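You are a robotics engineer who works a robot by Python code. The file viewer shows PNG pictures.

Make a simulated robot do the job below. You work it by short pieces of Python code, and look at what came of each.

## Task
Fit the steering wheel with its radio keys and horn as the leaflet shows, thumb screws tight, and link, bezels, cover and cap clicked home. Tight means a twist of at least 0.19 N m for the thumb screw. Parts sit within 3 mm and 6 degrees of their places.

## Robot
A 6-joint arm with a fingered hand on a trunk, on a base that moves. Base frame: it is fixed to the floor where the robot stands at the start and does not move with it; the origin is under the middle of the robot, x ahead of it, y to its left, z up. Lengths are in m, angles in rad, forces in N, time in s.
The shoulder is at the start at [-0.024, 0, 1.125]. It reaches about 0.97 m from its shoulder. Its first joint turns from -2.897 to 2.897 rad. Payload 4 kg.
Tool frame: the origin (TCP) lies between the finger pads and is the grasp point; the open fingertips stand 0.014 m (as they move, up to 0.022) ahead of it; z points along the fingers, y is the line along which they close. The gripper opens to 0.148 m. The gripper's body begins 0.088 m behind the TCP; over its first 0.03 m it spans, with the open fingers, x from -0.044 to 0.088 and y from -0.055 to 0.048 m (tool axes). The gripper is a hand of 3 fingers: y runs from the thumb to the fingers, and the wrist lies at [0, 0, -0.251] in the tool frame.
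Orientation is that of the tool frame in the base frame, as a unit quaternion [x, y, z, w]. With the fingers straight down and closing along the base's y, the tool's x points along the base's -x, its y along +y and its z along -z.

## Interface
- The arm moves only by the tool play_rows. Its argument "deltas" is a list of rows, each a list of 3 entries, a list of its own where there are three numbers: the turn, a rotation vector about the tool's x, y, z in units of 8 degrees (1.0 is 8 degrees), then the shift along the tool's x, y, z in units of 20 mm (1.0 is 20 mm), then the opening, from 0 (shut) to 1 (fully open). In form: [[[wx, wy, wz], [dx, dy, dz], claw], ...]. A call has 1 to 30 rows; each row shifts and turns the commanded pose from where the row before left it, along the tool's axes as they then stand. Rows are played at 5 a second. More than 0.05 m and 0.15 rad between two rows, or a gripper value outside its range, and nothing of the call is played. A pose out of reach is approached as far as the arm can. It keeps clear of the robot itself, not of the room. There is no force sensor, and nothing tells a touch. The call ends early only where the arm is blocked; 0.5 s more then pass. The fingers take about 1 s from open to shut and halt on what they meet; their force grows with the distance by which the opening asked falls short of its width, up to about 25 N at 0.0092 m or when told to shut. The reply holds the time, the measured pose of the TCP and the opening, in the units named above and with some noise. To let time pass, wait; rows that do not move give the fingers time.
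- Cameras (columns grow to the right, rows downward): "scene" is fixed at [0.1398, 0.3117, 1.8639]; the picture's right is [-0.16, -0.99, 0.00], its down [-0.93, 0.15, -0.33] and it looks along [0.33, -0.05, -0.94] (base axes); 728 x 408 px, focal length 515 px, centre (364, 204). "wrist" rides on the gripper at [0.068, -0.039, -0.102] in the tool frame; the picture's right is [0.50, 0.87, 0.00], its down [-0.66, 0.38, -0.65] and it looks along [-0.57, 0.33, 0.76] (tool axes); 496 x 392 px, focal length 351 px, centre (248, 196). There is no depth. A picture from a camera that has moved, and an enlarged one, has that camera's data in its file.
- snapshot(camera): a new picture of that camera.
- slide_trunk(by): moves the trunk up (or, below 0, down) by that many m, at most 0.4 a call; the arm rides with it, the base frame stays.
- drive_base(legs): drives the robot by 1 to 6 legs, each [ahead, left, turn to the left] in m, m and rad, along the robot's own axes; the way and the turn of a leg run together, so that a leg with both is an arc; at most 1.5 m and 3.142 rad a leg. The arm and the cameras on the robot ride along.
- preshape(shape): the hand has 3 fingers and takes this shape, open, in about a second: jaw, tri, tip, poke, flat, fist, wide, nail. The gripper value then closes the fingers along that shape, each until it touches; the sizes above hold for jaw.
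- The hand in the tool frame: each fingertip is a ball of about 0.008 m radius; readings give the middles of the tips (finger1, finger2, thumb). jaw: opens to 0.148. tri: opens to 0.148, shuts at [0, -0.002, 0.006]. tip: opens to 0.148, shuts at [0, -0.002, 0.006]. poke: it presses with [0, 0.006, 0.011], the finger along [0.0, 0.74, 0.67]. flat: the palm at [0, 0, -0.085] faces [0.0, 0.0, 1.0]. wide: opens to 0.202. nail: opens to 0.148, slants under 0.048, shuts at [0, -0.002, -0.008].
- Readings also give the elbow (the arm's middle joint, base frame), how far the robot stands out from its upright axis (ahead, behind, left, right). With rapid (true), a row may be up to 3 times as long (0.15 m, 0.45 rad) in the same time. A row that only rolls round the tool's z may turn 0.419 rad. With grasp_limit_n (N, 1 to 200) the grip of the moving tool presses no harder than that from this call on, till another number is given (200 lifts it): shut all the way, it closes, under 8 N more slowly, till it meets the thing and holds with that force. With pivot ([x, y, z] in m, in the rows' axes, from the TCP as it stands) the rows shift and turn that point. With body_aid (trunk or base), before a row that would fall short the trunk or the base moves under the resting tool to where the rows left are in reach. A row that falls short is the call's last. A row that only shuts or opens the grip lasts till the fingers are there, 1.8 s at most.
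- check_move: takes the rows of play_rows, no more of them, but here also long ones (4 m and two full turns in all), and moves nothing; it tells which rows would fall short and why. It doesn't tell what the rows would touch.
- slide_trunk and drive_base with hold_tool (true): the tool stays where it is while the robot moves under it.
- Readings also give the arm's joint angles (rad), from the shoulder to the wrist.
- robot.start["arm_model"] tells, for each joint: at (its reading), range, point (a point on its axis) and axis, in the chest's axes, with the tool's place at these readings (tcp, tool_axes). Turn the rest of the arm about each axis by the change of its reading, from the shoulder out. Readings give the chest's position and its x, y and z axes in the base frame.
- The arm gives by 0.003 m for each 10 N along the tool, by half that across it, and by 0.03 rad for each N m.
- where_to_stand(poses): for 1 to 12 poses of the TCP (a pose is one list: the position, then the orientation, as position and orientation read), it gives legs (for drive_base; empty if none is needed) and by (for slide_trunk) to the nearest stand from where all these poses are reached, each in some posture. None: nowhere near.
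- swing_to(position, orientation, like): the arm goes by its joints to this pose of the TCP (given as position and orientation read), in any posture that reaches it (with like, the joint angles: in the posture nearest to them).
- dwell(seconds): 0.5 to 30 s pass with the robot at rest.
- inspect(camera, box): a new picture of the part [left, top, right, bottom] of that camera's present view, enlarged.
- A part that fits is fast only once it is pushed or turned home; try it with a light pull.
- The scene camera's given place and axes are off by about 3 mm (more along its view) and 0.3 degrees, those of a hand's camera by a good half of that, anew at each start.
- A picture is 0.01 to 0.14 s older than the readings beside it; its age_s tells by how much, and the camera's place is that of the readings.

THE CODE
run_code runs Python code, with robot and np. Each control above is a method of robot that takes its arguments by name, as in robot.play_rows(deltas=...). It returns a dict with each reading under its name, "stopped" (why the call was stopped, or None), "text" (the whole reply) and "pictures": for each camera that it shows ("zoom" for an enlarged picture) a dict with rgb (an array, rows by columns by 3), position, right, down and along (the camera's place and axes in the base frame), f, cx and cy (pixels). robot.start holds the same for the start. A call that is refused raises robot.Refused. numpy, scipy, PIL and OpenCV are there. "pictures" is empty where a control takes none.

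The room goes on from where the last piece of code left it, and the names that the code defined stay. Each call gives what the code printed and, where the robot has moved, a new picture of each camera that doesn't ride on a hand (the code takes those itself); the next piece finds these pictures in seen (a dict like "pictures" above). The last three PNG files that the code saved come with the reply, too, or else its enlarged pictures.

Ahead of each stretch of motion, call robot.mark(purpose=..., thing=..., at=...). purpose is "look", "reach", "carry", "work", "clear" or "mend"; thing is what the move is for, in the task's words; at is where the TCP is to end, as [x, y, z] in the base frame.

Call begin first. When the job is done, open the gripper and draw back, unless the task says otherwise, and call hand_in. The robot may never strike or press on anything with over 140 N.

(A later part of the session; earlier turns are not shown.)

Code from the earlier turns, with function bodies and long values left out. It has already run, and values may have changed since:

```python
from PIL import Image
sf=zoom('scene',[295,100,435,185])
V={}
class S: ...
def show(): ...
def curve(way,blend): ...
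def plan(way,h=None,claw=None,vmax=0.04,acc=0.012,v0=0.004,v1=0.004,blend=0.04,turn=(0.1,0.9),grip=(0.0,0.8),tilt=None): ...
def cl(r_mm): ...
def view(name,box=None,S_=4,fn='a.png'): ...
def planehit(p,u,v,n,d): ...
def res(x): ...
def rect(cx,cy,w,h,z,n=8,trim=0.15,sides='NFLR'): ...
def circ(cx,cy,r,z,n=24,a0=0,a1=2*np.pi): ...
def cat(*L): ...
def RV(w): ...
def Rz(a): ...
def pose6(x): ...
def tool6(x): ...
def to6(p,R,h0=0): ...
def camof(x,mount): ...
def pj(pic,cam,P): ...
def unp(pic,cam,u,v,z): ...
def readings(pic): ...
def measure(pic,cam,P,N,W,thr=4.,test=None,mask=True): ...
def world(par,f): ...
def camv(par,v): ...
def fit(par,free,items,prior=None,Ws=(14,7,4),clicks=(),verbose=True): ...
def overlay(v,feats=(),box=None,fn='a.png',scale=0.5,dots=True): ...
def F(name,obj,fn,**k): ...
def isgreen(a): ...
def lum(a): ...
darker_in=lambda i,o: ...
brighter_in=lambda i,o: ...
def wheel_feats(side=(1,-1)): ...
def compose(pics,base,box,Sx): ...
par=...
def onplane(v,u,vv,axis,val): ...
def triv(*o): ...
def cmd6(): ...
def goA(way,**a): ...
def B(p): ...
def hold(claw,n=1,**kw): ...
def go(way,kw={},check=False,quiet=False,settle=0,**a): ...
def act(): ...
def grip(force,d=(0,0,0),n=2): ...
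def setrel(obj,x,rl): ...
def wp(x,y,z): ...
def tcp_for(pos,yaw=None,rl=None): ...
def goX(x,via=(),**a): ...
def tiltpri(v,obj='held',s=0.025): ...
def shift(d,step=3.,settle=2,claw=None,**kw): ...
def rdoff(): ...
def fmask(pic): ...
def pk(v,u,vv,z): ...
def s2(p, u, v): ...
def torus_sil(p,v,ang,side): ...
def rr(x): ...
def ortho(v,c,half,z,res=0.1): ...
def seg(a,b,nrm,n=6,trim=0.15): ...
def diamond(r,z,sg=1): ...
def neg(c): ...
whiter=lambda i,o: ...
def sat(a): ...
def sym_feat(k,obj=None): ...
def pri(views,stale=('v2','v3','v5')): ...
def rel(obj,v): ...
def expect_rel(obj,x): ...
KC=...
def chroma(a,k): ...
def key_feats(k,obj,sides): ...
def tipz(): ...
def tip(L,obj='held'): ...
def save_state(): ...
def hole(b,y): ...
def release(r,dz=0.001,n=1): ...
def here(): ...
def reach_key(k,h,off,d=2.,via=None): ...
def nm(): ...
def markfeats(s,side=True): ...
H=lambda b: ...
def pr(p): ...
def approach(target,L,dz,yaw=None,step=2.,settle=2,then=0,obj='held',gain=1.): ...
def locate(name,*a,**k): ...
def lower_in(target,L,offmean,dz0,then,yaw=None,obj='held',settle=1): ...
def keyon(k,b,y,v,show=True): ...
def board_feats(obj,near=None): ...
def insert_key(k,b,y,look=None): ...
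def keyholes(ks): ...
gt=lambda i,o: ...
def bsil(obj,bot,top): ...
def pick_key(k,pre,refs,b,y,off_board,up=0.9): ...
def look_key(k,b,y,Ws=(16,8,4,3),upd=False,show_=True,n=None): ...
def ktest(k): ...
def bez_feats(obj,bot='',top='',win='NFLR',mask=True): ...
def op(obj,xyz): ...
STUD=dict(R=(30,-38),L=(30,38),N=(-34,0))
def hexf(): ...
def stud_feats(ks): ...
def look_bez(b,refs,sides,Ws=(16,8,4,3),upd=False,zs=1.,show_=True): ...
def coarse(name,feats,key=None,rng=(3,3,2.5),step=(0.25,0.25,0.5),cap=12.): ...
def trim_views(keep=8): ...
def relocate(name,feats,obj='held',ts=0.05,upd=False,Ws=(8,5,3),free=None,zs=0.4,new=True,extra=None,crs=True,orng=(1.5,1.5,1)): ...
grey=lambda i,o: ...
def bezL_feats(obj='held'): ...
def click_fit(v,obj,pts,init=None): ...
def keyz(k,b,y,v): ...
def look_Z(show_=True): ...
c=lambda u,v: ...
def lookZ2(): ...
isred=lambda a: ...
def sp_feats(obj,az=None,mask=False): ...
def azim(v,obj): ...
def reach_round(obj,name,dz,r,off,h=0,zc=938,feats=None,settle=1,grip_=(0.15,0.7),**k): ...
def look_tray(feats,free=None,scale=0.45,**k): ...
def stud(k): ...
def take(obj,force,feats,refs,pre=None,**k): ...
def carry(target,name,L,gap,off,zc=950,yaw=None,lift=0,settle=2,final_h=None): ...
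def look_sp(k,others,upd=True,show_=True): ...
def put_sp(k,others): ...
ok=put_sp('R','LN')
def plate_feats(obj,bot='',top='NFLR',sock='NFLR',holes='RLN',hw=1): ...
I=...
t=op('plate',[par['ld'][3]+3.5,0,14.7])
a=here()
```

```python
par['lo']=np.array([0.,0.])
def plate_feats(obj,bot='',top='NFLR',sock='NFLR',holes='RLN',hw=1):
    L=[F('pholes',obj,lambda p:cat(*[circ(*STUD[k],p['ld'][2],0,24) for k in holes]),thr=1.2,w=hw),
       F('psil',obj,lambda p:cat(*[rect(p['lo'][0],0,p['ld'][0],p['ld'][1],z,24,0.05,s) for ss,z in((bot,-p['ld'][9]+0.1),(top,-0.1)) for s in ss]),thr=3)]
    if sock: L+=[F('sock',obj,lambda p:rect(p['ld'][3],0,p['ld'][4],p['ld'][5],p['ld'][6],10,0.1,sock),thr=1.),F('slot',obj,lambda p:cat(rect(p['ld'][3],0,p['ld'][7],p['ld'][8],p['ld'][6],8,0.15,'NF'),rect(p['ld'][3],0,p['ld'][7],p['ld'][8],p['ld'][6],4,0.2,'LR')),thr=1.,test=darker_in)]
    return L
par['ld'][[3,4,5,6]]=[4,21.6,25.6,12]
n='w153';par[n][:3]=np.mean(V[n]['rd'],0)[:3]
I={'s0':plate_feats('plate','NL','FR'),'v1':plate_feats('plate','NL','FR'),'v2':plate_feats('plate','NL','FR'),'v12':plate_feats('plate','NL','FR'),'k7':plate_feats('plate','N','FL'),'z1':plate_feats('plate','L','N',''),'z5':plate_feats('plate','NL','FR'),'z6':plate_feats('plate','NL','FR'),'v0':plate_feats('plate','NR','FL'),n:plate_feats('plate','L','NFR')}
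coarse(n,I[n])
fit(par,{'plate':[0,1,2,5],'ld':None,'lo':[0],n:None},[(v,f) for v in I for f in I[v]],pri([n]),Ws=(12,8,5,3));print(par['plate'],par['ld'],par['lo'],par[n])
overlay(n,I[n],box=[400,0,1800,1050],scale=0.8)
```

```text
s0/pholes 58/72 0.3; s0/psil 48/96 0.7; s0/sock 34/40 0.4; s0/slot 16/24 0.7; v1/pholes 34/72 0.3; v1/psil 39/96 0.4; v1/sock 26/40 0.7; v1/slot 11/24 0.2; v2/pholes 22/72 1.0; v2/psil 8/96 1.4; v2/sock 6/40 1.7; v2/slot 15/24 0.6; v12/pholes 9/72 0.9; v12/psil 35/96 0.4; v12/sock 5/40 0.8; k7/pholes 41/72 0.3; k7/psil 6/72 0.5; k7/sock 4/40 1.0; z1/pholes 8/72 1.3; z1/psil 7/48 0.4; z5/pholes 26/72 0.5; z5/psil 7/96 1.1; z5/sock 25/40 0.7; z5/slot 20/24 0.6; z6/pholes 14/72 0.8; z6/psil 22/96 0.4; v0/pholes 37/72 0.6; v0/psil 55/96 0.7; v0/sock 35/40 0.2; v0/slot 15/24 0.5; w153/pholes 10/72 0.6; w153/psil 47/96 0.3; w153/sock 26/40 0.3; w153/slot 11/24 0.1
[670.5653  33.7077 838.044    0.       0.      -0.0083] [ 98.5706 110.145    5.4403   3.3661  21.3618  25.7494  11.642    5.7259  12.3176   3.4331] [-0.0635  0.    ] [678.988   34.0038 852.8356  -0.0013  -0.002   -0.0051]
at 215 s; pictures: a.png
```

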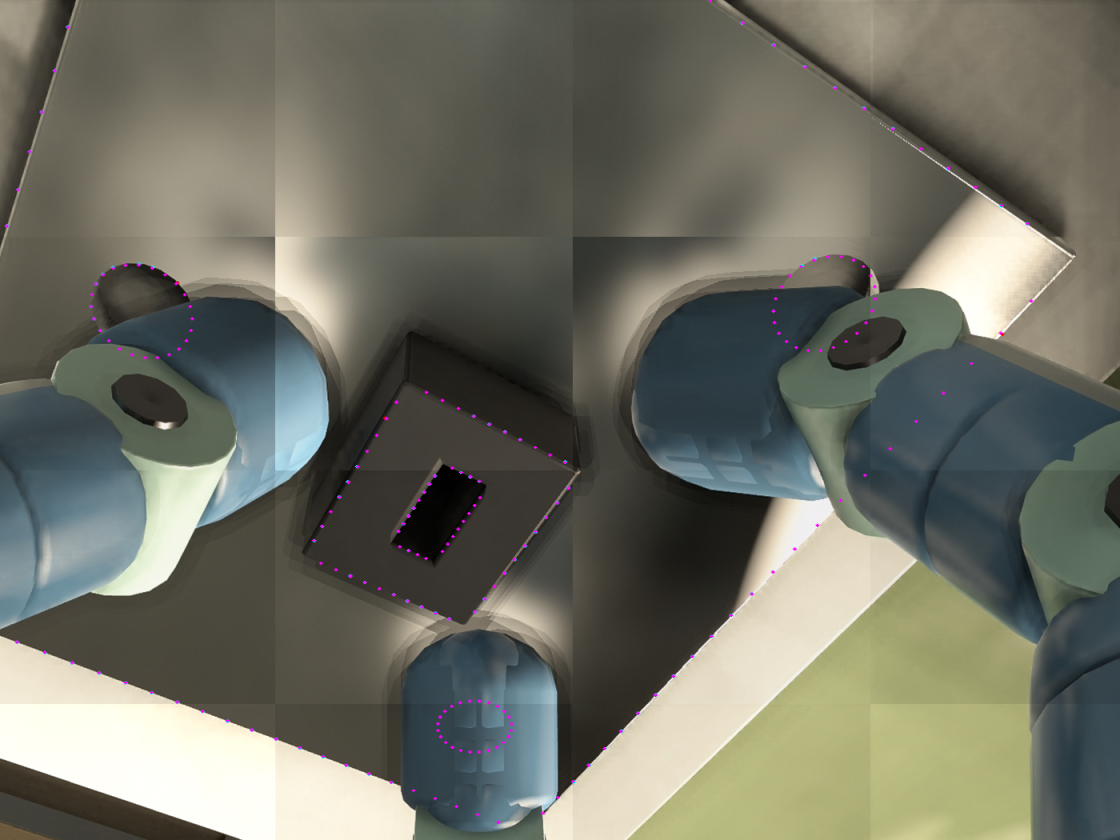

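```python
import inspect
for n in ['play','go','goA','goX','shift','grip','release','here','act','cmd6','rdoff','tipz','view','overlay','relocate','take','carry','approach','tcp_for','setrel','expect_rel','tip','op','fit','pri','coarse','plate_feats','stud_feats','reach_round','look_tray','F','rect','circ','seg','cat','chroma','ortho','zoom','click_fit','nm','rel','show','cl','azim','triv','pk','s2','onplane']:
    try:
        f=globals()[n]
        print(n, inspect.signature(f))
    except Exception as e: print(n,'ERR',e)
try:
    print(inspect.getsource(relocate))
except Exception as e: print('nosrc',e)
print(S.__dict__.keys())
print(S.p,S.h,S.claw,S.off)
print(par['w153'],V['w153']['c6'])
print(V['w153'].keys())
overlay('w153',plate_feats('plate','L','NFR',True,True),None,'a.png')
```

```text
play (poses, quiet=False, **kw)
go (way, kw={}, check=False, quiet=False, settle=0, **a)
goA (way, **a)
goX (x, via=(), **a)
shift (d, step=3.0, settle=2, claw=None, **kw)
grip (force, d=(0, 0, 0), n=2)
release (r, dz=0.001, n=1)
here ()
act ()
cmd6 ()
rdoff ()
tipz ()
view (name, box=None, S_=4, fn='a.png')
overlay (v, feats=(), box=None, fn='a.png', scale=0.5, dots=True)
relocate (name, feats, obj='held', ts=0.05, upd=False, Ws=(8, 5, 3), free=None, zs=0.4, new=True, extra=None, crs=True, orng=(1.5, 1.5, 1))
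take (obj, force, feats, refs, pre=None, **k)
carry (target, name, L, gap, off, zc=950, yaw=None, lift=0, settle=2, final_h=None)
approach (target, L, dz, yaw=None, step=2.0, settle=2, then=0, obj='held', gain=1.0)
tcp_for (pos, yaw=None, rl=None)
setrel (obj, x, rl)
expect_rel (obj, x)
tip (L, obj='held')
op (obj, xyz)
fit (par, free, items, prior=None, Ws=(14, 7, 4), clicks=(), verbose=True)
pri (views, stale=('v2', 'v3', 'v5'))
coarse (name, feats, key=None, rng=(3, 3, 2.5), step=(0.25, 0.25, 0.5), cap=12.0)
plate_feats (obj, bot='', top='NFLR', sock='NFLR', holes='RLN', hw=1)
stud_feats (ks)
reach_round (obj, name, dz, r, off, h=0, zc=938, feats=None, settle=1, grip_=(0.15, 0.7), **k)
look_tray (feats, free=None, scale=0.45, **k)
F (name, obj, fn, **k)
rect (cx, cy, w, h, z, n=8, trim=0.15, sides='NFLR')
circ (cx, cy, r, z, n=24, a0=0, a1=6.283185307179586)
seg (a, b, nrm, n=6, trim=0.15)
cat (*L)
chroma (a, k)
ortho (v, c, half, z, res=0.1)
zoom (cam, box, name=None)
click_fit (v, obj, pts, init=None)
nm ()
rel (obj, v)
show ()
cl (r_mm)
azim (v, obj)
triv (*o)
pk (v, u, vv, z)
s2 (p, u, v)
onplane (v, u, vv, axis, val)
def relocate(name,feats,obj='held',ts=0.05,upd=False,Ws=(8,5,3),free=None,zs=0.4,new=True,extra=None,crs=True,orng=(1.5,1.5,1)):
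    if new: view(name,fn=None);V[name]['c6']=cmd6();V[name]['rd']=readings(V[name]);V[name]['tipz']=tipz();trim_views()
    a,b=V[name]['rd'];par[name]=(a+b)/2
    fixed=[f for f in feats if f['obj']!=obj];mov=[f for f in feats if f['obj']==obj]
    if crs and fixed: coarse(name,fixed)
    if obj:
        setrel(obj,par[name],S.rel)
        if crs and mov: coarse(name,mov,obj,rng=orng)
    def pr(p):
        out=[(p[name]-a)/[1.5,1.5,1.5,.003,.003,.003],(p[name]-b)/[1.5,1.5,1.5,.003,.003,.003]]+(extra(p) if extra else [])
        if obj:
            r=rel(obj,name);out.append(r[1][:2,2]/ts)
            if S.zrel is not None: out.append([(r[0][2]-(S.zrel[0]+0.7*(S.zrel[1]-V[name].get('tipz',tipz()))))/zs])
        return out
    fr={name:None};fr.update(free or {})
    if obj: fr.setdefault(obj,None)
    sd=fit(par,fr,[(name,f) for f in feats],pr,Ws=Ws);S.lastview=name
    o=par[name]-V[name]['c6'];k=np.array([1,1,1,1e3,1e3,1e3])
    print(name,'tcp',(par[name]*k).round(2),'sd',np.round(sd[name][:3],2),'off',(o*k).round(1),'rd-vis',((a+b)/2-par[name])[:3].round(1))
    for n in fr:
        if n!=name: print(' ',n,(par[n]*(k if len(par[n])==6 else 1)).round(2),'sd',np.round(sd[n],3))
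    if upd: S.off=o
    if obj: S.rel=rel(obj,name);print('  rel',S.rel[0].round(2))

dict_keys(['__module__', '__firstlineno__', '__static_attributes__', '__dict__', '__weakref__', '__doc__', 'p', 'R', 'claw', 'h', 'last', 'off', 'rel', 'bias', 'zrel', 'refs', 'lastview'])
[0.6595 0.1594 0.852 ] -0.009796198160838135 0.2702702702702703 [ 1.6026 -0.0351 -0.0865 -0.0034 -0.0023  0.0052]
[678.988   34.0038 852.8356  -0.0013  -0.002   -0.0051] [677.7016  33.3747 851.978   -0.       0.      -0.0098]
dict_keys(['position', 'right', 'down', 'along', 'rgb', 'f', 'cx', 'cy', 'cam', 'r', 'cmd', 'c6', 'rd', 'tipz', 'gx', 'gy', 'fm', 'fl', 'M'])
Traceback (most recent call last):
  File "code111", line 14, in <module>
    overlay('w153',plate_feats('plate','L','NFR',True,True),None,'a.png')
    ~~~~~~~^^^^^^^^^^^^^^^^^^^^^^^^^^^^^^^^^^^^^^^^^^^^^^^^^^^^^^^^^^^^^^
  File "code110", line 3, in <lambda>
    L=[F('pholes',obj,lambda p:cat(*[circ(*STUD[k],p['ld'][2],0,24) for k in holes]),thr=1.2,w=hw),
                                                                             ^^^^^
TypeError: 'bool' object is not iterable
at 215 s; pictures: none, as the robot has not moved
```

```python
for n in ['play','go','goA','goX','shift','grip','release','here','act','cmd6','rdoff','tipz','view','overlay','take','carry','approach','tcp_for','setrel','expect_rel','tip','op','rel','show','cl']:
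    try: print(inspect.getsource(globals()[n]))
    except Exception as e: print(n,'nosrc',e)
overlay('w153',plate_feats('plate','L','NFR'),None,'a.png')
```

```text
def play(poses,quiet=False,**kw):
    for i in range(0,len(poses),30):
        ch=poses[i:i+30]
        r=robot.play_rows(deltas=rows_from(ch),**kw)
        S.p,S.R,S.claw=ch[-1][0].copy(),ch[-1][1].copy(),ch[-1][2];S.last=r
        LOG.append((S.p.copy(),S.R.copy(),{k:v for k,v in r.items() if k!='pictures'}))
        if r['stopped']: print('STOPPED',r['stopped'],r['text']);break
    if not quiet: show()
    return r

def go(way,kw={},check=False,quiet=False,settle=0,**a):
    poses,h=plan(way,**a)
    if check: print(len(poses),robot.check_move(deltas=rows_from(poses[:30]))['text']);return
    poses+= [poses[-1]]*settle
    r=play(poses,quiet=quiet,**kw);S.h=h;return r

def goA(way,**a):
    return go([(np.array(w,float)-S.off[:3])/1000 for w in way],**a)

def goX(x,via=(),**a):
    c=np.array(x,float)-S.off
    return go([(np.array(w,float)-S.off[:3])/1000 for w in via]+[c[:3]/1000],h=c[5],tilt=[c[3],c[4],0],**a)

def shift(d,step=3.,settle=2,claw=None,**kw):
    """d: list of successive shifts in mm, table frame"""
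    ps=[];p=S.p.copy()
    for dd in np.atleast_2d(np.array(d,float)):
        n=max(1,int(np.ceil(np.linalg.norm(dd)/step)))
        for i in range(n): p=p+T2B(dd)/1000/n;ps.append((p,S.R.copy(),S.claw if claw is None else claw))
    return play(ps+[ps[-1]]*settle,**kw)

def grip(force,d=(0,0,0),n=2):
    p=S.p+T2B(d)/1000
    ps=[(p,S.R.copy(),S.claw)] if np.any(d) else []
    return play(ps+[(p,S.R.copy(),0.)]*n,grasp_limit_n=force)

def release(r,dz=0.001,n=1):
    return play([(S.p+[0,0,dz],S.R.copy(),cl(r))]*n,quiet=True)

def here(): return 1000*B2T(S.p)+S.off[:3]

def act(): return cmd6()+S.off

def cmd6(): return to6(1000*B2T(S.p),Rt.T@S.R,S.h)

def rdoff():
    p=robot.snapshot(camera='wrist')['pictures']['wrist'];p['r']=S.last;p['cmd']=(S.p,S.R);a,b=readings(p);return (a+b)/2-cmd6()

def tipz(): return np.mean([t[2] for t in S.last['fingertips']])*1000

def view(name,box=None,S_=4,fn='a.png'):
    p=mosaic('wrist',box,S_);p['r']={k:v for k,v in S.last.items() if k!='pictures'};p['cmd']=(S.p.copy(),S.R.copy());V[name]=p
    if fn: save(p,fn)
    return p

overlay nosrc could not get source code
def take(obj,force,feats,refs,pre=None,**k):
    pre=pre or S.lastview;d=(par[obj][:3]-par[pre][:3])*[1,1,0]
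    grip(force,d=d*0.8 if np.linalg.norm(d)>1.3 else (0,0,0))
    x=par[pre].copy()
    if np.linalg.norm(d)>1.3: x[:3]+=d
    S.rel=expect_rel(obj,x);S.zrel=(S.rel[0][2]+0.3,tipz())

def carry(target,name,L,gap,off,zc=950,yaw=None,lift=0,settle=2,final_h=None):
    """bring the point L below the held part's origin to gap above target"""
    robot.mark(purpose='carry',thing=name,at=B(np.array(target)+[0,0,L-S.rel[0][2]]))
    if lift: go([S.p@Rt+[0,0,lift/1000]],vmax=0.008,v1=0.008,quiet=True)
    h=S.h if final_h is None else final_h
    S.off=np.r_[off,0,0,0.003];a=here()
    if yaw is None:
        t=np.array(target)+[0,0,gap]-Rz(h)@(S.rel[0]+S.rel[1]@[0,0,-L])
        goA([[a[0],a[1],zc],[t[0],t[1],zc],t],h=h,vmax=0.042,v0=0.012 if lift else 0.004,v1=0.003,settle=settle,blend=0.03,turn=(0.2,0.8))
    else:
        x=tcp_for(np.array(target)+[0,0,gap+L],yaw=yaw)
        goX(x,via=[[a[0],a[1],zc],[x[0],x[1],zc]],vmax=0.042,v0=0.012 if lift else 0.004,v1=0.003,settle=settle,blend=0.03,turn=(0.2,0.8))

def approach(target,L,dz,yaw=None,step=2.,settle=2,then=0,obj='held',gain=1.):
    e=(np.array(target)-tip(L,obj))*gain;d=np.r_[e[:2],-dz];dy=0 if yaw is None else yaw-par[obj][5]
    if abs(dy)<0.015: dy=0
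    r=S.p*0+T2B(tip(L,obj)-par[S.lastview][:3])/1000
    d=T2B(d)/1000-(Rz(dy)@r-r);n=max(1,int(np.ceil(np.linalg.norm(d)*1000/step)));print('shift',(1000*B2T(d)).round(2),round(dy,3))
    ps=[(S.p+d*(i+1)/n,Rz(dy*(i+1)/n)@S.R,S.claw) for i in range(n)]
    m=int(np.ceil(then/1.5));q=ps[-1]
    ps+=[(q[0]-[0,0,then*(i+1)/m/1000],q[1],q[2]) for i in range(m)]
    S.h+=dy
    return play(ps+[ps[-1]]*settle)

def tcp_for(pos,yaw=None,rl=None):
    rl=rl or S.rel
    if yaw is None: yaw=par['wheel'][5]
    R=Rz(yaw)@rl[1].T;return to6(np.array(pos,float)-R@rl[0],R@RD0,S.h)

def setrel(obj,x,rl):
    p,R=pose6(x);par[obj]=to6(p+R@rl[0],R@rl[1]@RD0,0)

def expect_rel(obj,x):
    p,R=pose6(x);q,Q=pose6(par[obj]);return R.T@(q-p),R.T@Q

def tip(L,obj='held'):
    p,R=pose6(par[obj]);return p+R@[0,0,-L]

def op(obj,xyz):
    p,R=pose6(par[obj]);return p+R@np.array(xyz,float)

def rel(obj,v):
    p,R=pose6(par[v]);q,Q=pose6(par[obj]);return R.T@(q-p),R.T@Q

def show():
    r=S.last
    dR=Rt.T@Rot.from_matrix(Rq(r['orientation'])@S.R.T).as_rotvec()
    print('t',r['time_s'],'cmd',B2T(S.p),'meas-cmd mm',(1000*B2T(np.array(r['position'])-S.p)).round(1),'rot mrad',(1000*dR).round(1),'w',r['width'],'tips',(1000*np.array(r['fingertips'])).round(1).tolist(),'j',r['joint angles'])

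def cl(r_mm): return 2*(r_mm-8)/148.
at 215 s; pictures: a.png
```

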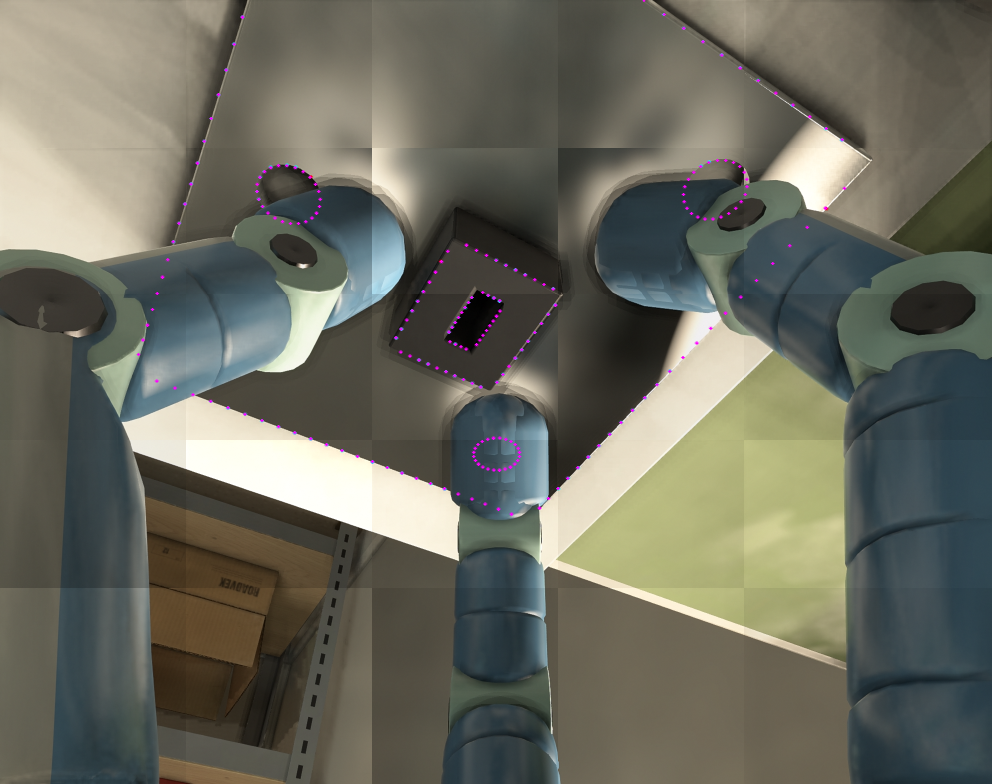

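```python
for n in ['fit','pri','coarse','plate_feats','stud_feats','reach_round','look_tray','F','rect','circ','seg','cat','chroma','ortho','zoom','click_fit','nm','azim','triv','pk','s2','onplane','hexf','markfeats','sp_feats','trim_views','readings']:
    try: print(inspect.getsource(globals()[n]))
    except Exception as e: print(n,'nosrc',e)
print(KC); print(list(V.keys()))
overlay('w150',plate_feats('plate','L','NFR'),None,'a.png')
```

```text
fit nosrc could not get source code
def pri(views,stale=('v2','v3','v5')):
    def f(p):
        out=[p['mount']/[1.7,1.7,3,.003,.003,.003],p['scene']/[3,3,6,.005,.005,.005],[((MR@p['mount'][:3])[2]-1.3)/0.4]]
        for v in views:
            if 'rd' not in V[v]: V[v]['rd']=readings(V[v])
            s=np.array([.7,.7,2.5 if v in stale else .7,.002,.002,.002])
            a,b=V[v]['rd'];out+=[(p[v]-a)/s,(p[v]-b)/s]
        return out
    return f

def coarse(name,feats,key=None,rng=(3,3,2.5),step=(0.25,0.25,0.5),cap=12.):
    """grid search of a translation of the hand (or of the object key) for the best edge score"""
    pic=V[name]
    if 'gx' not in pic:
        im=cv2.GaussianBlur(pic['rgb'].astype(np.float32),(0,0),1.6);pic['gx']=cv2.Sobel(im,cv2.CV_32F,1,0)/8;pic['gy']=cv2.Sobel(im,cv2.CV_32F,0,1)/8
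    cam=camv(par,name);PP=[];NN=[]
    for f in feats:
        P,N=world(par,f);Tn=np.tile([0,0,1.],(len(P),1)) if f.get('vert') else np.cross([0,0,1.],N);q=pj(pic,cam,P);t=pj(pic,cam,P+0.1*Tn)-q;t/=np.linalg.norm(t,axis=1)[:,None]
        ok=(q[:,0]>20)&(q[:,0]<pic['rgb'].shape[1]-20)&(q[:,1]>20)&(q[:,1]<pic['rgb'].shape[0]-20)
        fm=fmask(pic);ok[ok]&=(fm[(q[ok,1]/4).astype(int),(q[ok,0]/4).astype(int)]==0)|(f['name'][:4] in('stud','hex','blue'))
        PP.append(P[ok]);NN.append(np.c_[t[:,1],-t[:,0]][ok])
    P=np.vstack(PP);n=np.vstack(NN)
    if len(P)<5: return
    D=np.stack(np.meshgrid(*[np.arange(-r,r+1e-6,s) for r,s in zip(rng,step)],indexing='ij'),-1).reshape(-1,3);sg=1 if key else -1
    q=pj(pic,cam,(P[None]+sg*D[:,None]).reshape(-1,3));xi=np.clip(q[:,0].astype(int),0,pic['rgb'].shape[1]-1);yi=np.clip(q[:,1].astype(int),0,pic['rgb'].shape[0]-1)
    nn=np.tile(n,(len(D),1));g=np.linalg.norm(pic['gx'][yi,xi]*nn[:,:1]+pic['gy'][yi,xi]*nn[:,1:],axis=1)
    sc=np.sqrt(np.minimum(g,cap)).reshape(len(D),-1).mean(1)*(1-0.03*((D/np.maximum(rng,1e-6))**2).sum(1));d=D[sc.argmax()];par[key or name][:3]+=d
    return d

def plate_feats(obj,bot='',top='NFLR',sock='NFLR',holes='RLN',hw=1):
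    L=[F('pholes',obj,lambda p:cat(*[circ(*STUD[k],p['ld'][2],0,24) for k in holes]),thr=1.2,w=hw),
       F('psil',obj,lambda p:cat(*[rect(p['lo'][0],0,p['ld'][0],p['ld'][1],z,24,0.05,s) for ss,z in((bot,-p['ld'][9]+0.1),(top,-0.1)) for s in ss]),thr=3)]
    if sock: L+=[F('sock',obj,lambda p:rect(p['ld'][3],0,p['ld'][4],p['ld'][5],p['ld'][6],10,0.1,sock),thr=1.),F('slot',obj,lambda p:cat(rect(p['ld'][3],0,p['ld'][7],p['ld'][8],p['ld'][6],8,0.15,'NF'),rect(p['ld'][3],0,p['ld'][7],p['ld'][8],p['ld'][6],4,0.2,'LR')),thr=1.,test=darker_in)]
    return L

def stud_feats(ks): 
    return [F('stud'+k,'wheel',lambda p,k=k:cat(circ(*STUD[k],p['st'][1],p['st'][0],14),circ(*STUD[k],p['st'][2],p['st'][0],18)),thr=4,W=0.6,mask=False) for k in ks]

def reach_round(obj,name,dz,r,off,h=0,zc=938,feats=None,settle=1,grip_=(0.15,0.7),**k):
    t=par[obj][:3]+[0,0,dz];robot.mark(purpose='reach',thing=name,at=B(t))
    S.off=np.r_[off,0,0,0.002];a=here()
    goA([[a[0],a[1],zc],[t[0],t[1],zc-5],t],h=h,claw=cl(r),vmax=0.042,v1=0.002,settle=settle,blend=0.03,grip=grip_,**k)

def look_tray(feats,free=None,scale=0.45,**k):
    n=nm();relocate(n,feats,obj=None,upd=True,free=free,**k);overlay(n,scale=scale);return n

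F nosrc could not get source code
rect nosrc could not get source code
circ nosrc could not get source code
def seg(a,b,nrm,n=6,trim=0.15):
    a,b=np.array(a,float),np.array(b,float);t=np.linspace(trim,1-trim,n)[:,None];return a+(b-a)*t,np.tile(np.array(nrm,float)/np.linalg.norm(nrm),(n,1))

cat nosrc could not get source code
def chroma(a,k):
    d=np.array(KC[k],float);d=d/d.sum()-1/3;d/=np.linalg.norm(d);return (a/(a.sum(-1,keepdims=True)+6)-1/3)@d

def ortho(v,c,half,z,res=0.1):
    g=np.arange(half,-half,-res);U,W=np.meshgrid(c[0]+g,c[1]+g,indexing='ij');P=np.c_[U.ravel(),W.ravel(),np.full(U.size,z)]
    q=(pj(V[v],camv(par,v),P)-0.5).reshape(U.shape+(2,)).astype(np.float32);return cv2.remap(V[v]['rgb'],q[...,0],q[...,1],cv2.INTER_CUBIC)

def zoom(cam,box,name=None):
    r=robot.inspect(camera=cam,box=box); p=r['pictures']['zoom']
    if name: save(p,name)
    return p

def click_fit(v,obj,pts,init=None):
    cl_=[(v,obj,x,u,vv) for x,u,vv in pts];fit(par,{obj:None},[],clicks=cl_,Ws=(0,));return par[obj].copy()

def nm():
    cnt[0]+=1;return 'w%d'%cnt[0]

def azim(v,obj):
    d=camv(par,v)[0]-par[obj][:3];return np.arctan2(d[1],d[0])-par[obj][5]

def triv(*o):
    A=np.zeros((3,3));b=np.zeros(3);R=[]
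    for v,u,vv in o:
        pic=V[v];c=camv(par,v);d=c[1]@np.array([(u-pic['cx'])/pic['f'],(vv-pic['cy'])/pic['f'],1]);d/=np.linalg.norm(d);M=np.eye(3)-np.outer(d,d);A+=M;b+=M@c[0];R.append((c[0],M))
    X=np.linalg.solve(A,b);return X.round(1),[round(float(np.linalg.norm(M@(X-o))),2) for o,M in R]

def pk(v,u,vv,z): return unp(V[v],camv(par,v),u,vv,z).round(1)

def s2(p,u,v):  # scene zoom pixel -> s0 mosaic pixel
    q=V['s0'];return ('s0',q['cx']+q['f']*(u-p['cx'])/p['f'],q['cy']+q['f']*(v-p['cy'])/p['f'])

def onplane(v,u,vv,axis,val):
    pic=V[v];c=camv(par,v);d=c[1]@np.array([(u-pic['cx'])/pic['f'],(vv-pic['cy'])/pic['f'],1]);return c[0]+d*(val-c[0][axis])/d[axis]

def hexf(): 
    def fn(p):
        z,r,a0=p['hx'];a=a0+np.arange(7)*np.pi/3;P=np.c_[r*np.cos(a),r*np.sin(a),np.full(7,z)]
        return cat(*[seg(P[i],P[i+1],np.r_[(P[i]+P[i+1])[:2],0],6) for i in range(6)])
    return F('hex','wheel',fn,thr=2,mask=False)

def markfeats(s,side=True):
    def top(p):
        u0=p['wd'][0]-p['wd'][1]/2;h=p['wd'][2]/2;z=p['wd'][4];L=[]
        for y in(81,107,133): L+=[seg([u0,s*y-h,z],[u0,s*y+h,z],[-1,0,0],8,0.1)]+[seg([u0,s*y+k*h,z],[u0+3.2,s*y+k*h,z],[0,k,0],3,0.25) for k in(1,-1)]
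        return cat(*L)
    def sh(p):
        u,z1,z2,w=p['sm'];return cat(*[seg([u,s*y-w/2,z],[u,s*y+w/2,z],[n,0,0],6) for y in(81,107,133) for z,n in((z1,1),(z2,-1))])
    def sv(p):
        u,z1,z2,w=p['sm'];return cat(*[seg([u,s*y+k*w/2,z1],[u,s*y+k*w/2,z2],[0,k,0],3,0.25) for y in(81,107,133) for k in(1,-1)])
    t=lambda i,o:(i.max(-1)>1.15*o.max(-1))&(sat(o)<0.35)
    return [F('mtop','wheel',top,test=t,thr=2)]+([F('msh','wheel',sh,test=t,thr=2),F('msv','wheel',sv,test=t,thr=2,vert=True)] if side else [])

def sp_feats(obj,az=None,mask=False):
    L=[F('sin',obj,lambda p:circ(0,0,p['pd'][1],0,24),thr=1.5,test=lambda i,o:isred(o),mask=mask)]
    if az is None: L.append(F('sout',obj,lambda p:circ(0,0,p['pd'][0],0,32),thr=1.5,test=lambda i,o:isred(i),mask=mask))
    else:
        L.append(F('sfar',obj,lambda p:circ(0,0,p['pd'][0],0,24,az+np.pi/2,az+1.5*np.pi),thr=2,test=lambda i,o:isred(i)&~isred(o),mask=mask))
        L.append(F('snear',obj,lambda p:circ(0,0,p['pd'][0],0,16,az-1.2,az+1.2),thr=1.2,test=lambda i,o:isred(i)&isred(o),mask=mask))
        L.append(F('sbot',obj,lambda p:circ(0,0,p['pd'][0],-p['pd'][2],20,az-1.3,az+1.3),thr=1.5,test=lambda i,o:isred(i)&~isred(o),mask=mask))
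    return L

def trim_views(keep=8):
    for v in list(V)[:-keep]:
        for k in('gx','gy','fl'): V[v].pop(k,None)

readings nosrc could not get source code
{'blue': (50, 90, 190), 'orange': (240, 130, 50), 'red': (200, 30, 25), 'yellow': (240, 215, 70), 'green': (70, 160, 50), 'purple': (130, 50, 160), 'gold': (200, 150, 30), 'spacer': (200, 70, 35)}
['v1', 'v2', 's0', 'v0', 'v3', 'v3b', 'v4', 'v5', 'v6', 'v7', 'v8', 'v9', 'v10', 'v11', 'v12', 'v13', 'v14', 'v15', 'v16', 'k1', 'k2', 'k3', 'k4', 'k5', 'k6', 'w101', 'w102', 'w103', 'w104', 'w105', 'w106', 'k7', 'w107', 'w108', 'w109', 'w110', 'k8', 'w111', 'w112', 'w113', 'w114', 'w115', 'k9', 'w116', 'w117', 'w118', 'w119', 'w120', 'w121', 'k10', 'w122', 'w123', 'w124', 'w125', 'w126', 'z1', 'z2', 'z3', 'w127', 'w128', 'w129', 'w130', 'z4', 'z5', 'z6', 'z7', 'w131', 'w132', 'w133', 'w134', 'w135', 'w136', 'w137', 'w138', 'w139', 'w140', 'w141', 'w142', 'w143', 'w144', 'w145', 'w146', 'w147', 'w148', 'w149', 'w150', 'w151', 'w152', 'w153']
at 215 s; pictures: a.png
```

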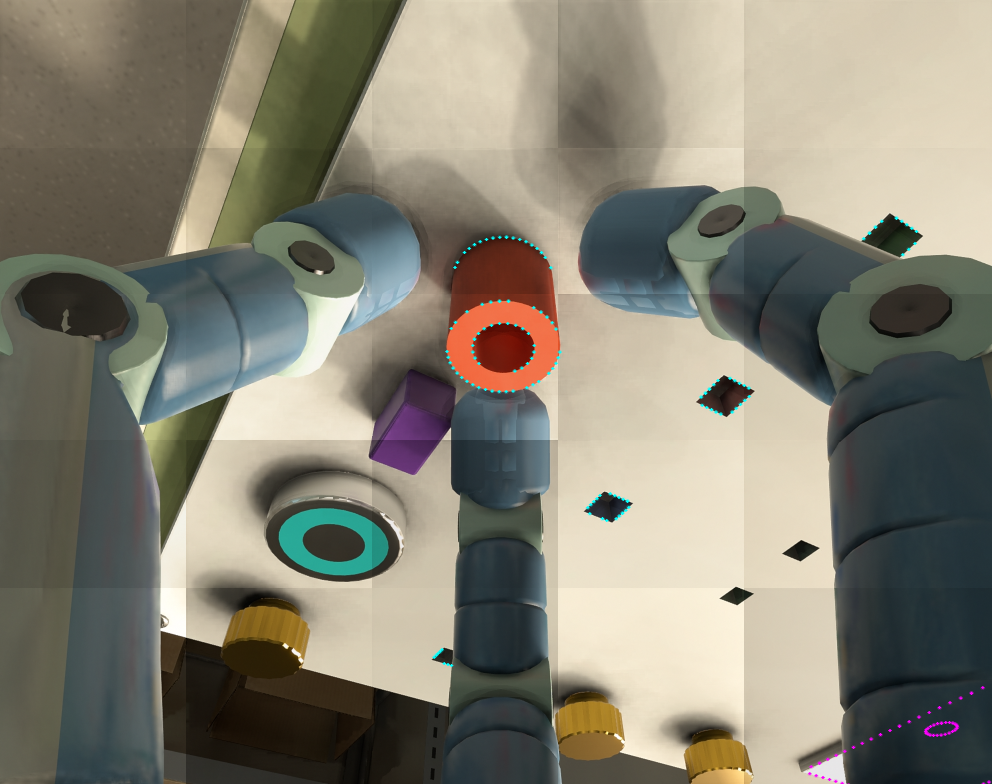

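```python
S.off=par['w153']-V['w153']['c6']
robot.mark(purpose='reach',thing='horn plate',at=B([677.6,33.7,852.6]))
grip(18,d=(-1.2,-0.3,0))
x=par['w153'].copy();x[:3]+=[-1.2,-0.3,0]
S.rel=expect_rel('plate',x);S.zrel=(S.rel[0][2]+0.3,tipz());print(S.rel[0])
par['held']=par['plate'].copy()
n=nm()
relocate(n,plate_feats('held','L','NFR'),ts=0.03)
overlay(n,plate_feats('held','L','NFR'),None,'a.png')
```

```text
t 216.5 cmd [0.6765 0.0331 0.852 ] meas-cmd mm [1.2 1.1 0.5] rot mrad [-1.3  1.5  3.1] w 0.0272 tips [[17.8, 10.4, 4.8], [-17.2, 9.4, 4.5], [-0.6, -18.8, 4.3]] j [0.332, 0.911, 0.0, 1.189, 0.052, 0.918, -0.361]
[ -7.2517  -0.0141 -14.7774]
w154/pholes 19/72 0.7; w154/psil 46/96 0.4; w154/sock 12/40 0.1; w154/slot 13/24 0.2
w154 tcp [677.43  33.68 852.18  -1.18   0.9   -5.68] sd [1.06 1.06 1.06] off [ 0.9  0.6  0.2 -1.2  0.9  4.1] rd-vis [-0. -0. -0.]
  held [670.49  34.33 838.53  -0.51   0.2   -8.45] sd [1.062 1.063 1.065 0.003 0.003 0.003]
  rel [ -6.93   0.63 -13.66]
at 217 s; pictures: scene, a.png
```

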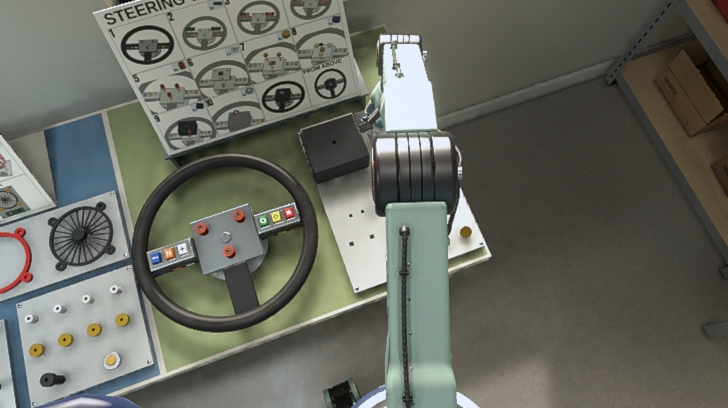

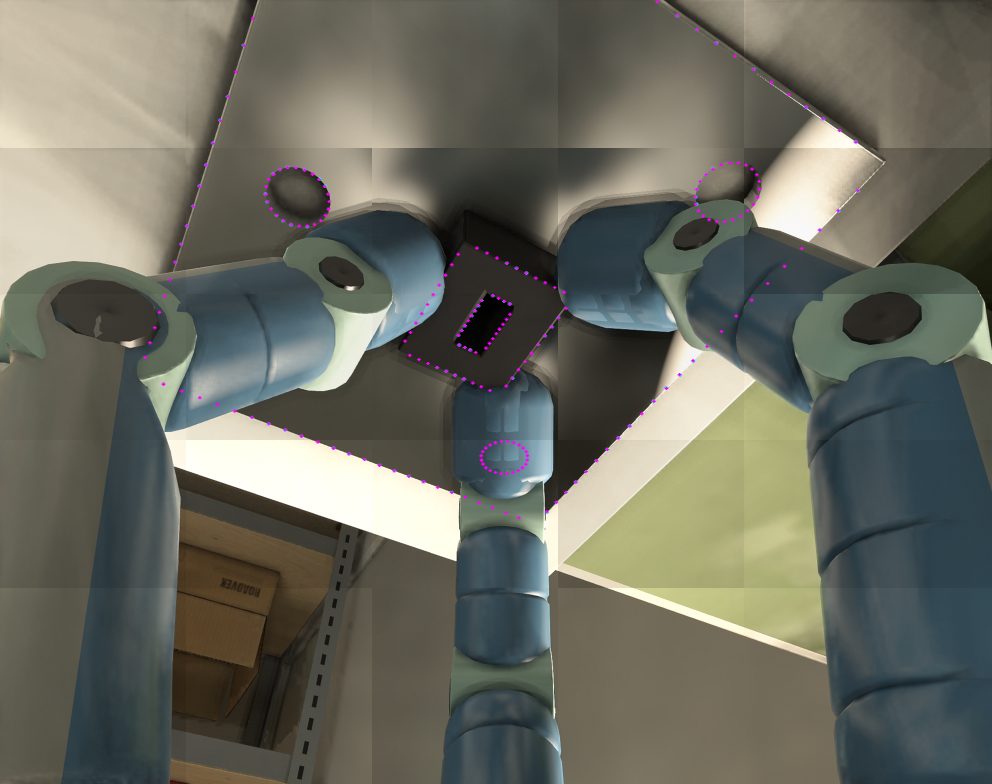

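```python
print(par['ld'],par['lo'],par['st'],par['pd'])
carry(wp(0,0,25.54),'horn plate',4,6,[-0.8,0.8,1.0],zc=945,yaw=par['wheel'][5],lift=8)
n=nm();view(n,fn=None);V[n]['c6']=cmd6();V[n]['rd']=readings(V[n]);V[n]['tipz']=tipz()
a,b=V[n]['rd'];par[n]=(a+b)/2;setrel('held',par[n],S.rel)
fe=plate_feats('held','L','NFR')+stud_feats('NL')+bez_feats('ZL','','NFLR',True)+markfeats(1)
overlay(n,fe,None,'a.png')
```

```text
[ 98.5706 110.145    5.4403   3.3661  21.3618  25.7494  11.642    5.7259  12.3176   3.4331] [-0.0635  0.    ] [25.5385  2.5699  3.8113  4.5     0.      0.    ] [ 9.9594  5.4481 21.9742]
t 220.8 cmd [0.5505 0.4371 0.9235] meas-cmd mm [ 0.5  1.2 -0.8] rot mrad [-0.6  0.9  5.9] w 0.0271 tips [[18.5, 10.1, 5.0], [-17.2, 9.4, 4.5], [0.1, -20.7, 5.2]] j [-0.4, 0.515, 0.0, 1.765, -0.077, 0.742, 0.445]
Traceback (most recent call last):
  File "code115", line 6, in <module>
    overlay(n,fe,None,'a.png')
    ~~~~~~~^^^^^^^^^^^^^^^^^^^
  File "code70", line 3, in <lambda>
    L=[F('win',obj,lambda p:cat(*[rect(0,y,p['zd'][2],p['zd'][3],0,7,0.15,win) for y in(-26,0,26)]),thr=3,mask=mask)]
                                  ~~~~^^^^^^^^^^^^^^^^^^^^^^^^^^^^^^^^^^^^^^^^
TypeError: 'bool' object is not iterable
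at 221 s; pictures: scene, 2643_zoom.png, 2644_zoom.png, 2645_zoom.png
```

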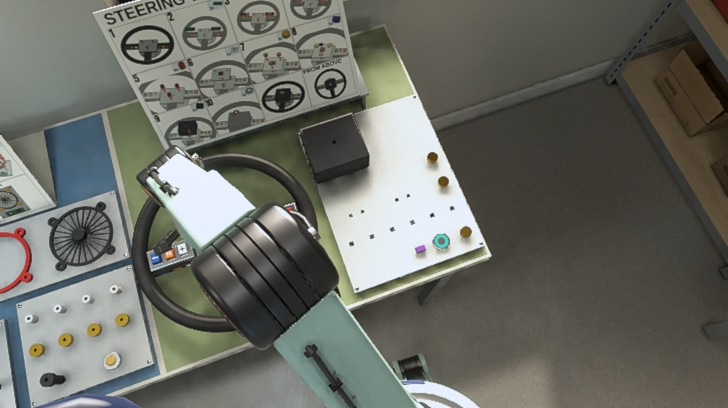

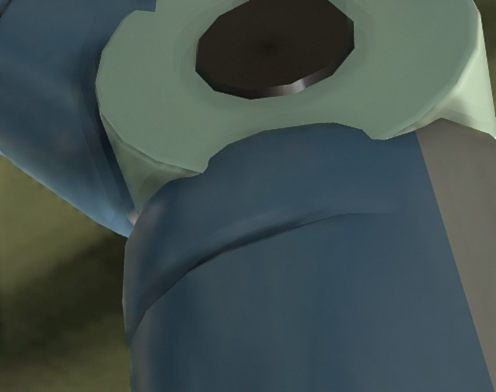

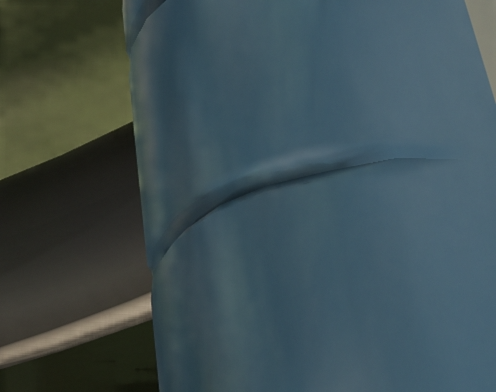

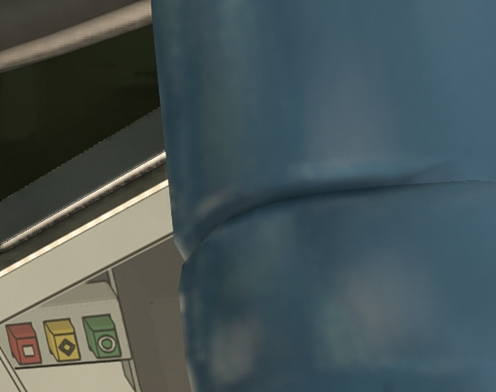

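```python
print(n)
fe=plate_feats('held','L','NFR')+stud_feats('NL')+bez_feats('ZL','','NFLR','NFLR')+bez_feats('ZR','','NFLR','NFLR')
overlay(n,fe,None,'a.png',scale=0.7)
```

```text
w155
at 221 s; pictures: a.png
```

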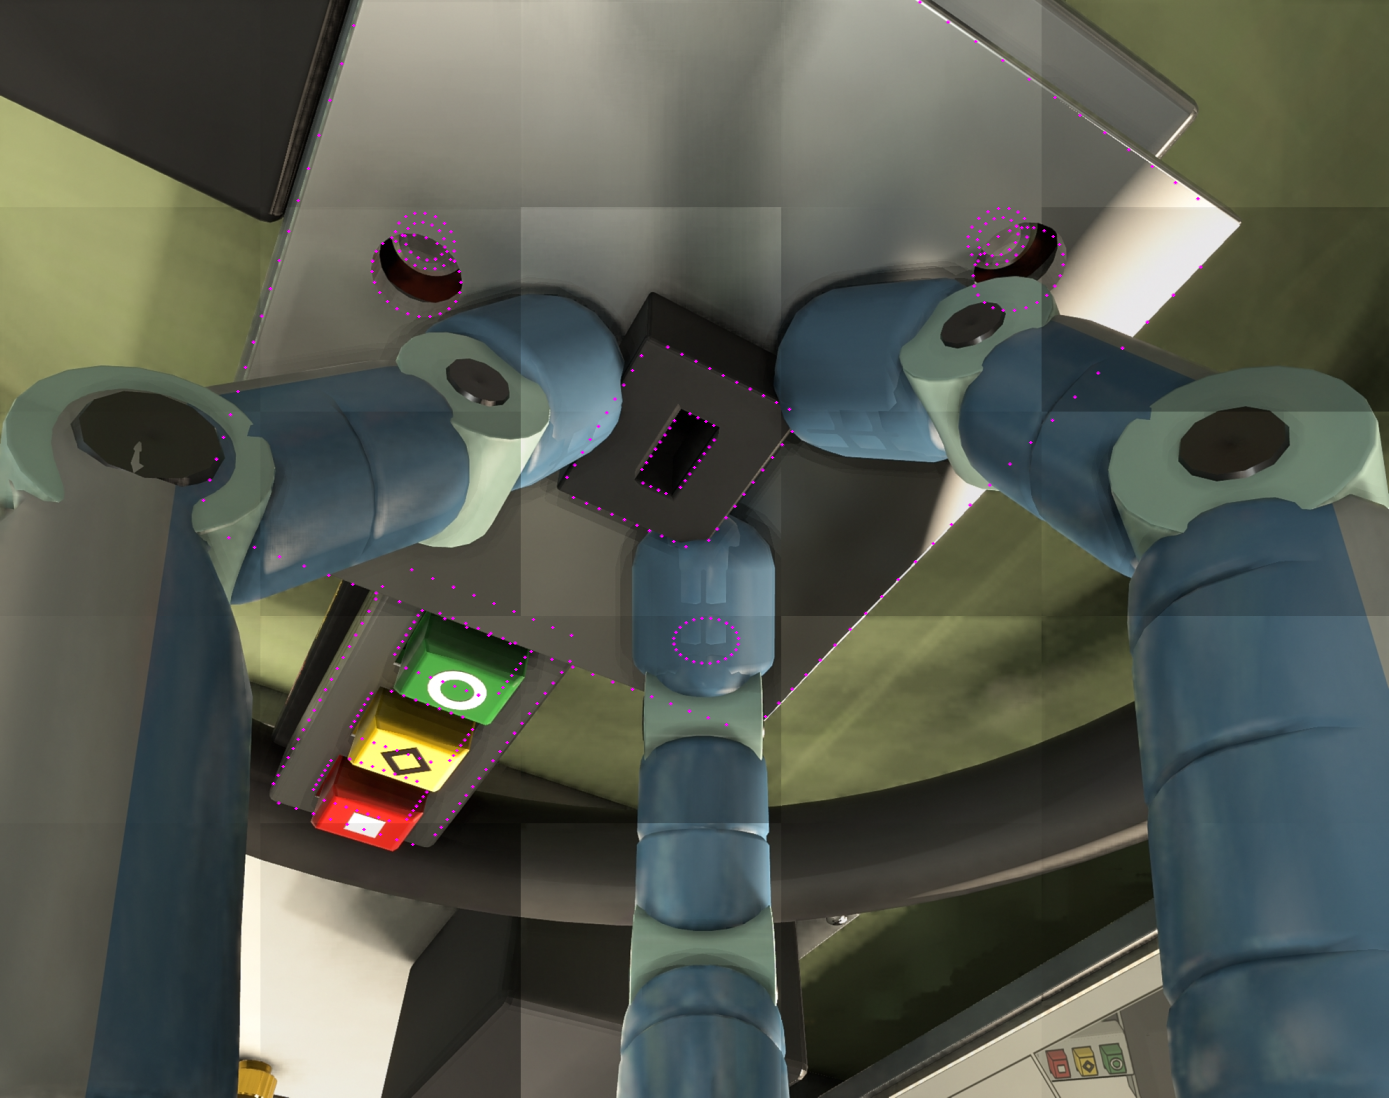

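```python
fe=plate_feats('held','L','NFR')+bez_feats('ZR','','NFR','')
for f in fe: print(f['name'],end=' ')
fe=[f for f in fe if f['name']!='win']
S.zrel=None
par['held_pre']=par['held'].copy()
relocate(n,fe,ts=0.1,new=False,Ws=(14,8,4),crs=False)
relocate(n,fe,ts=0.1,new=False,Ws=(5,3),crs=False) if False else None
overlay(n,fe+stud_feats('NL'),None,'a.png',scale=0.7)
overlay(n,fe+stud_feats('NL'),(480,280,720,500),'b.png',scale=3)
overlay(n,fe+stud_feats('NL'),(1330,260,1570,480),'c.png',scale=3)
```

```text
pholes psil sock slot win zsil w155/pholes 19/72 0.6; w155/psil 49/96 0.5; w155/sock 16/40 0.4; w155/slot 16/24 0.4; w155/zsil 20/49 0.7
w155 tcp [550.29 437.81 922.04  -1.2    0.57   4.53] sd [0.3  0.89 0.6 ] off [-0.3  0.7 -1.4 -0.5 -0.1  5.9] rd-vis [ 0.4 -0.1  1.1]
  held [543.27 438.57 908.39   2.32  -3.37   7.02] sd [0.304 0.886 0.612 0.003 0.003 0.003]
  rel [ -7.01   0.8  -13.66]
at 221 s; pictures: a.png, b.png, c.png
```

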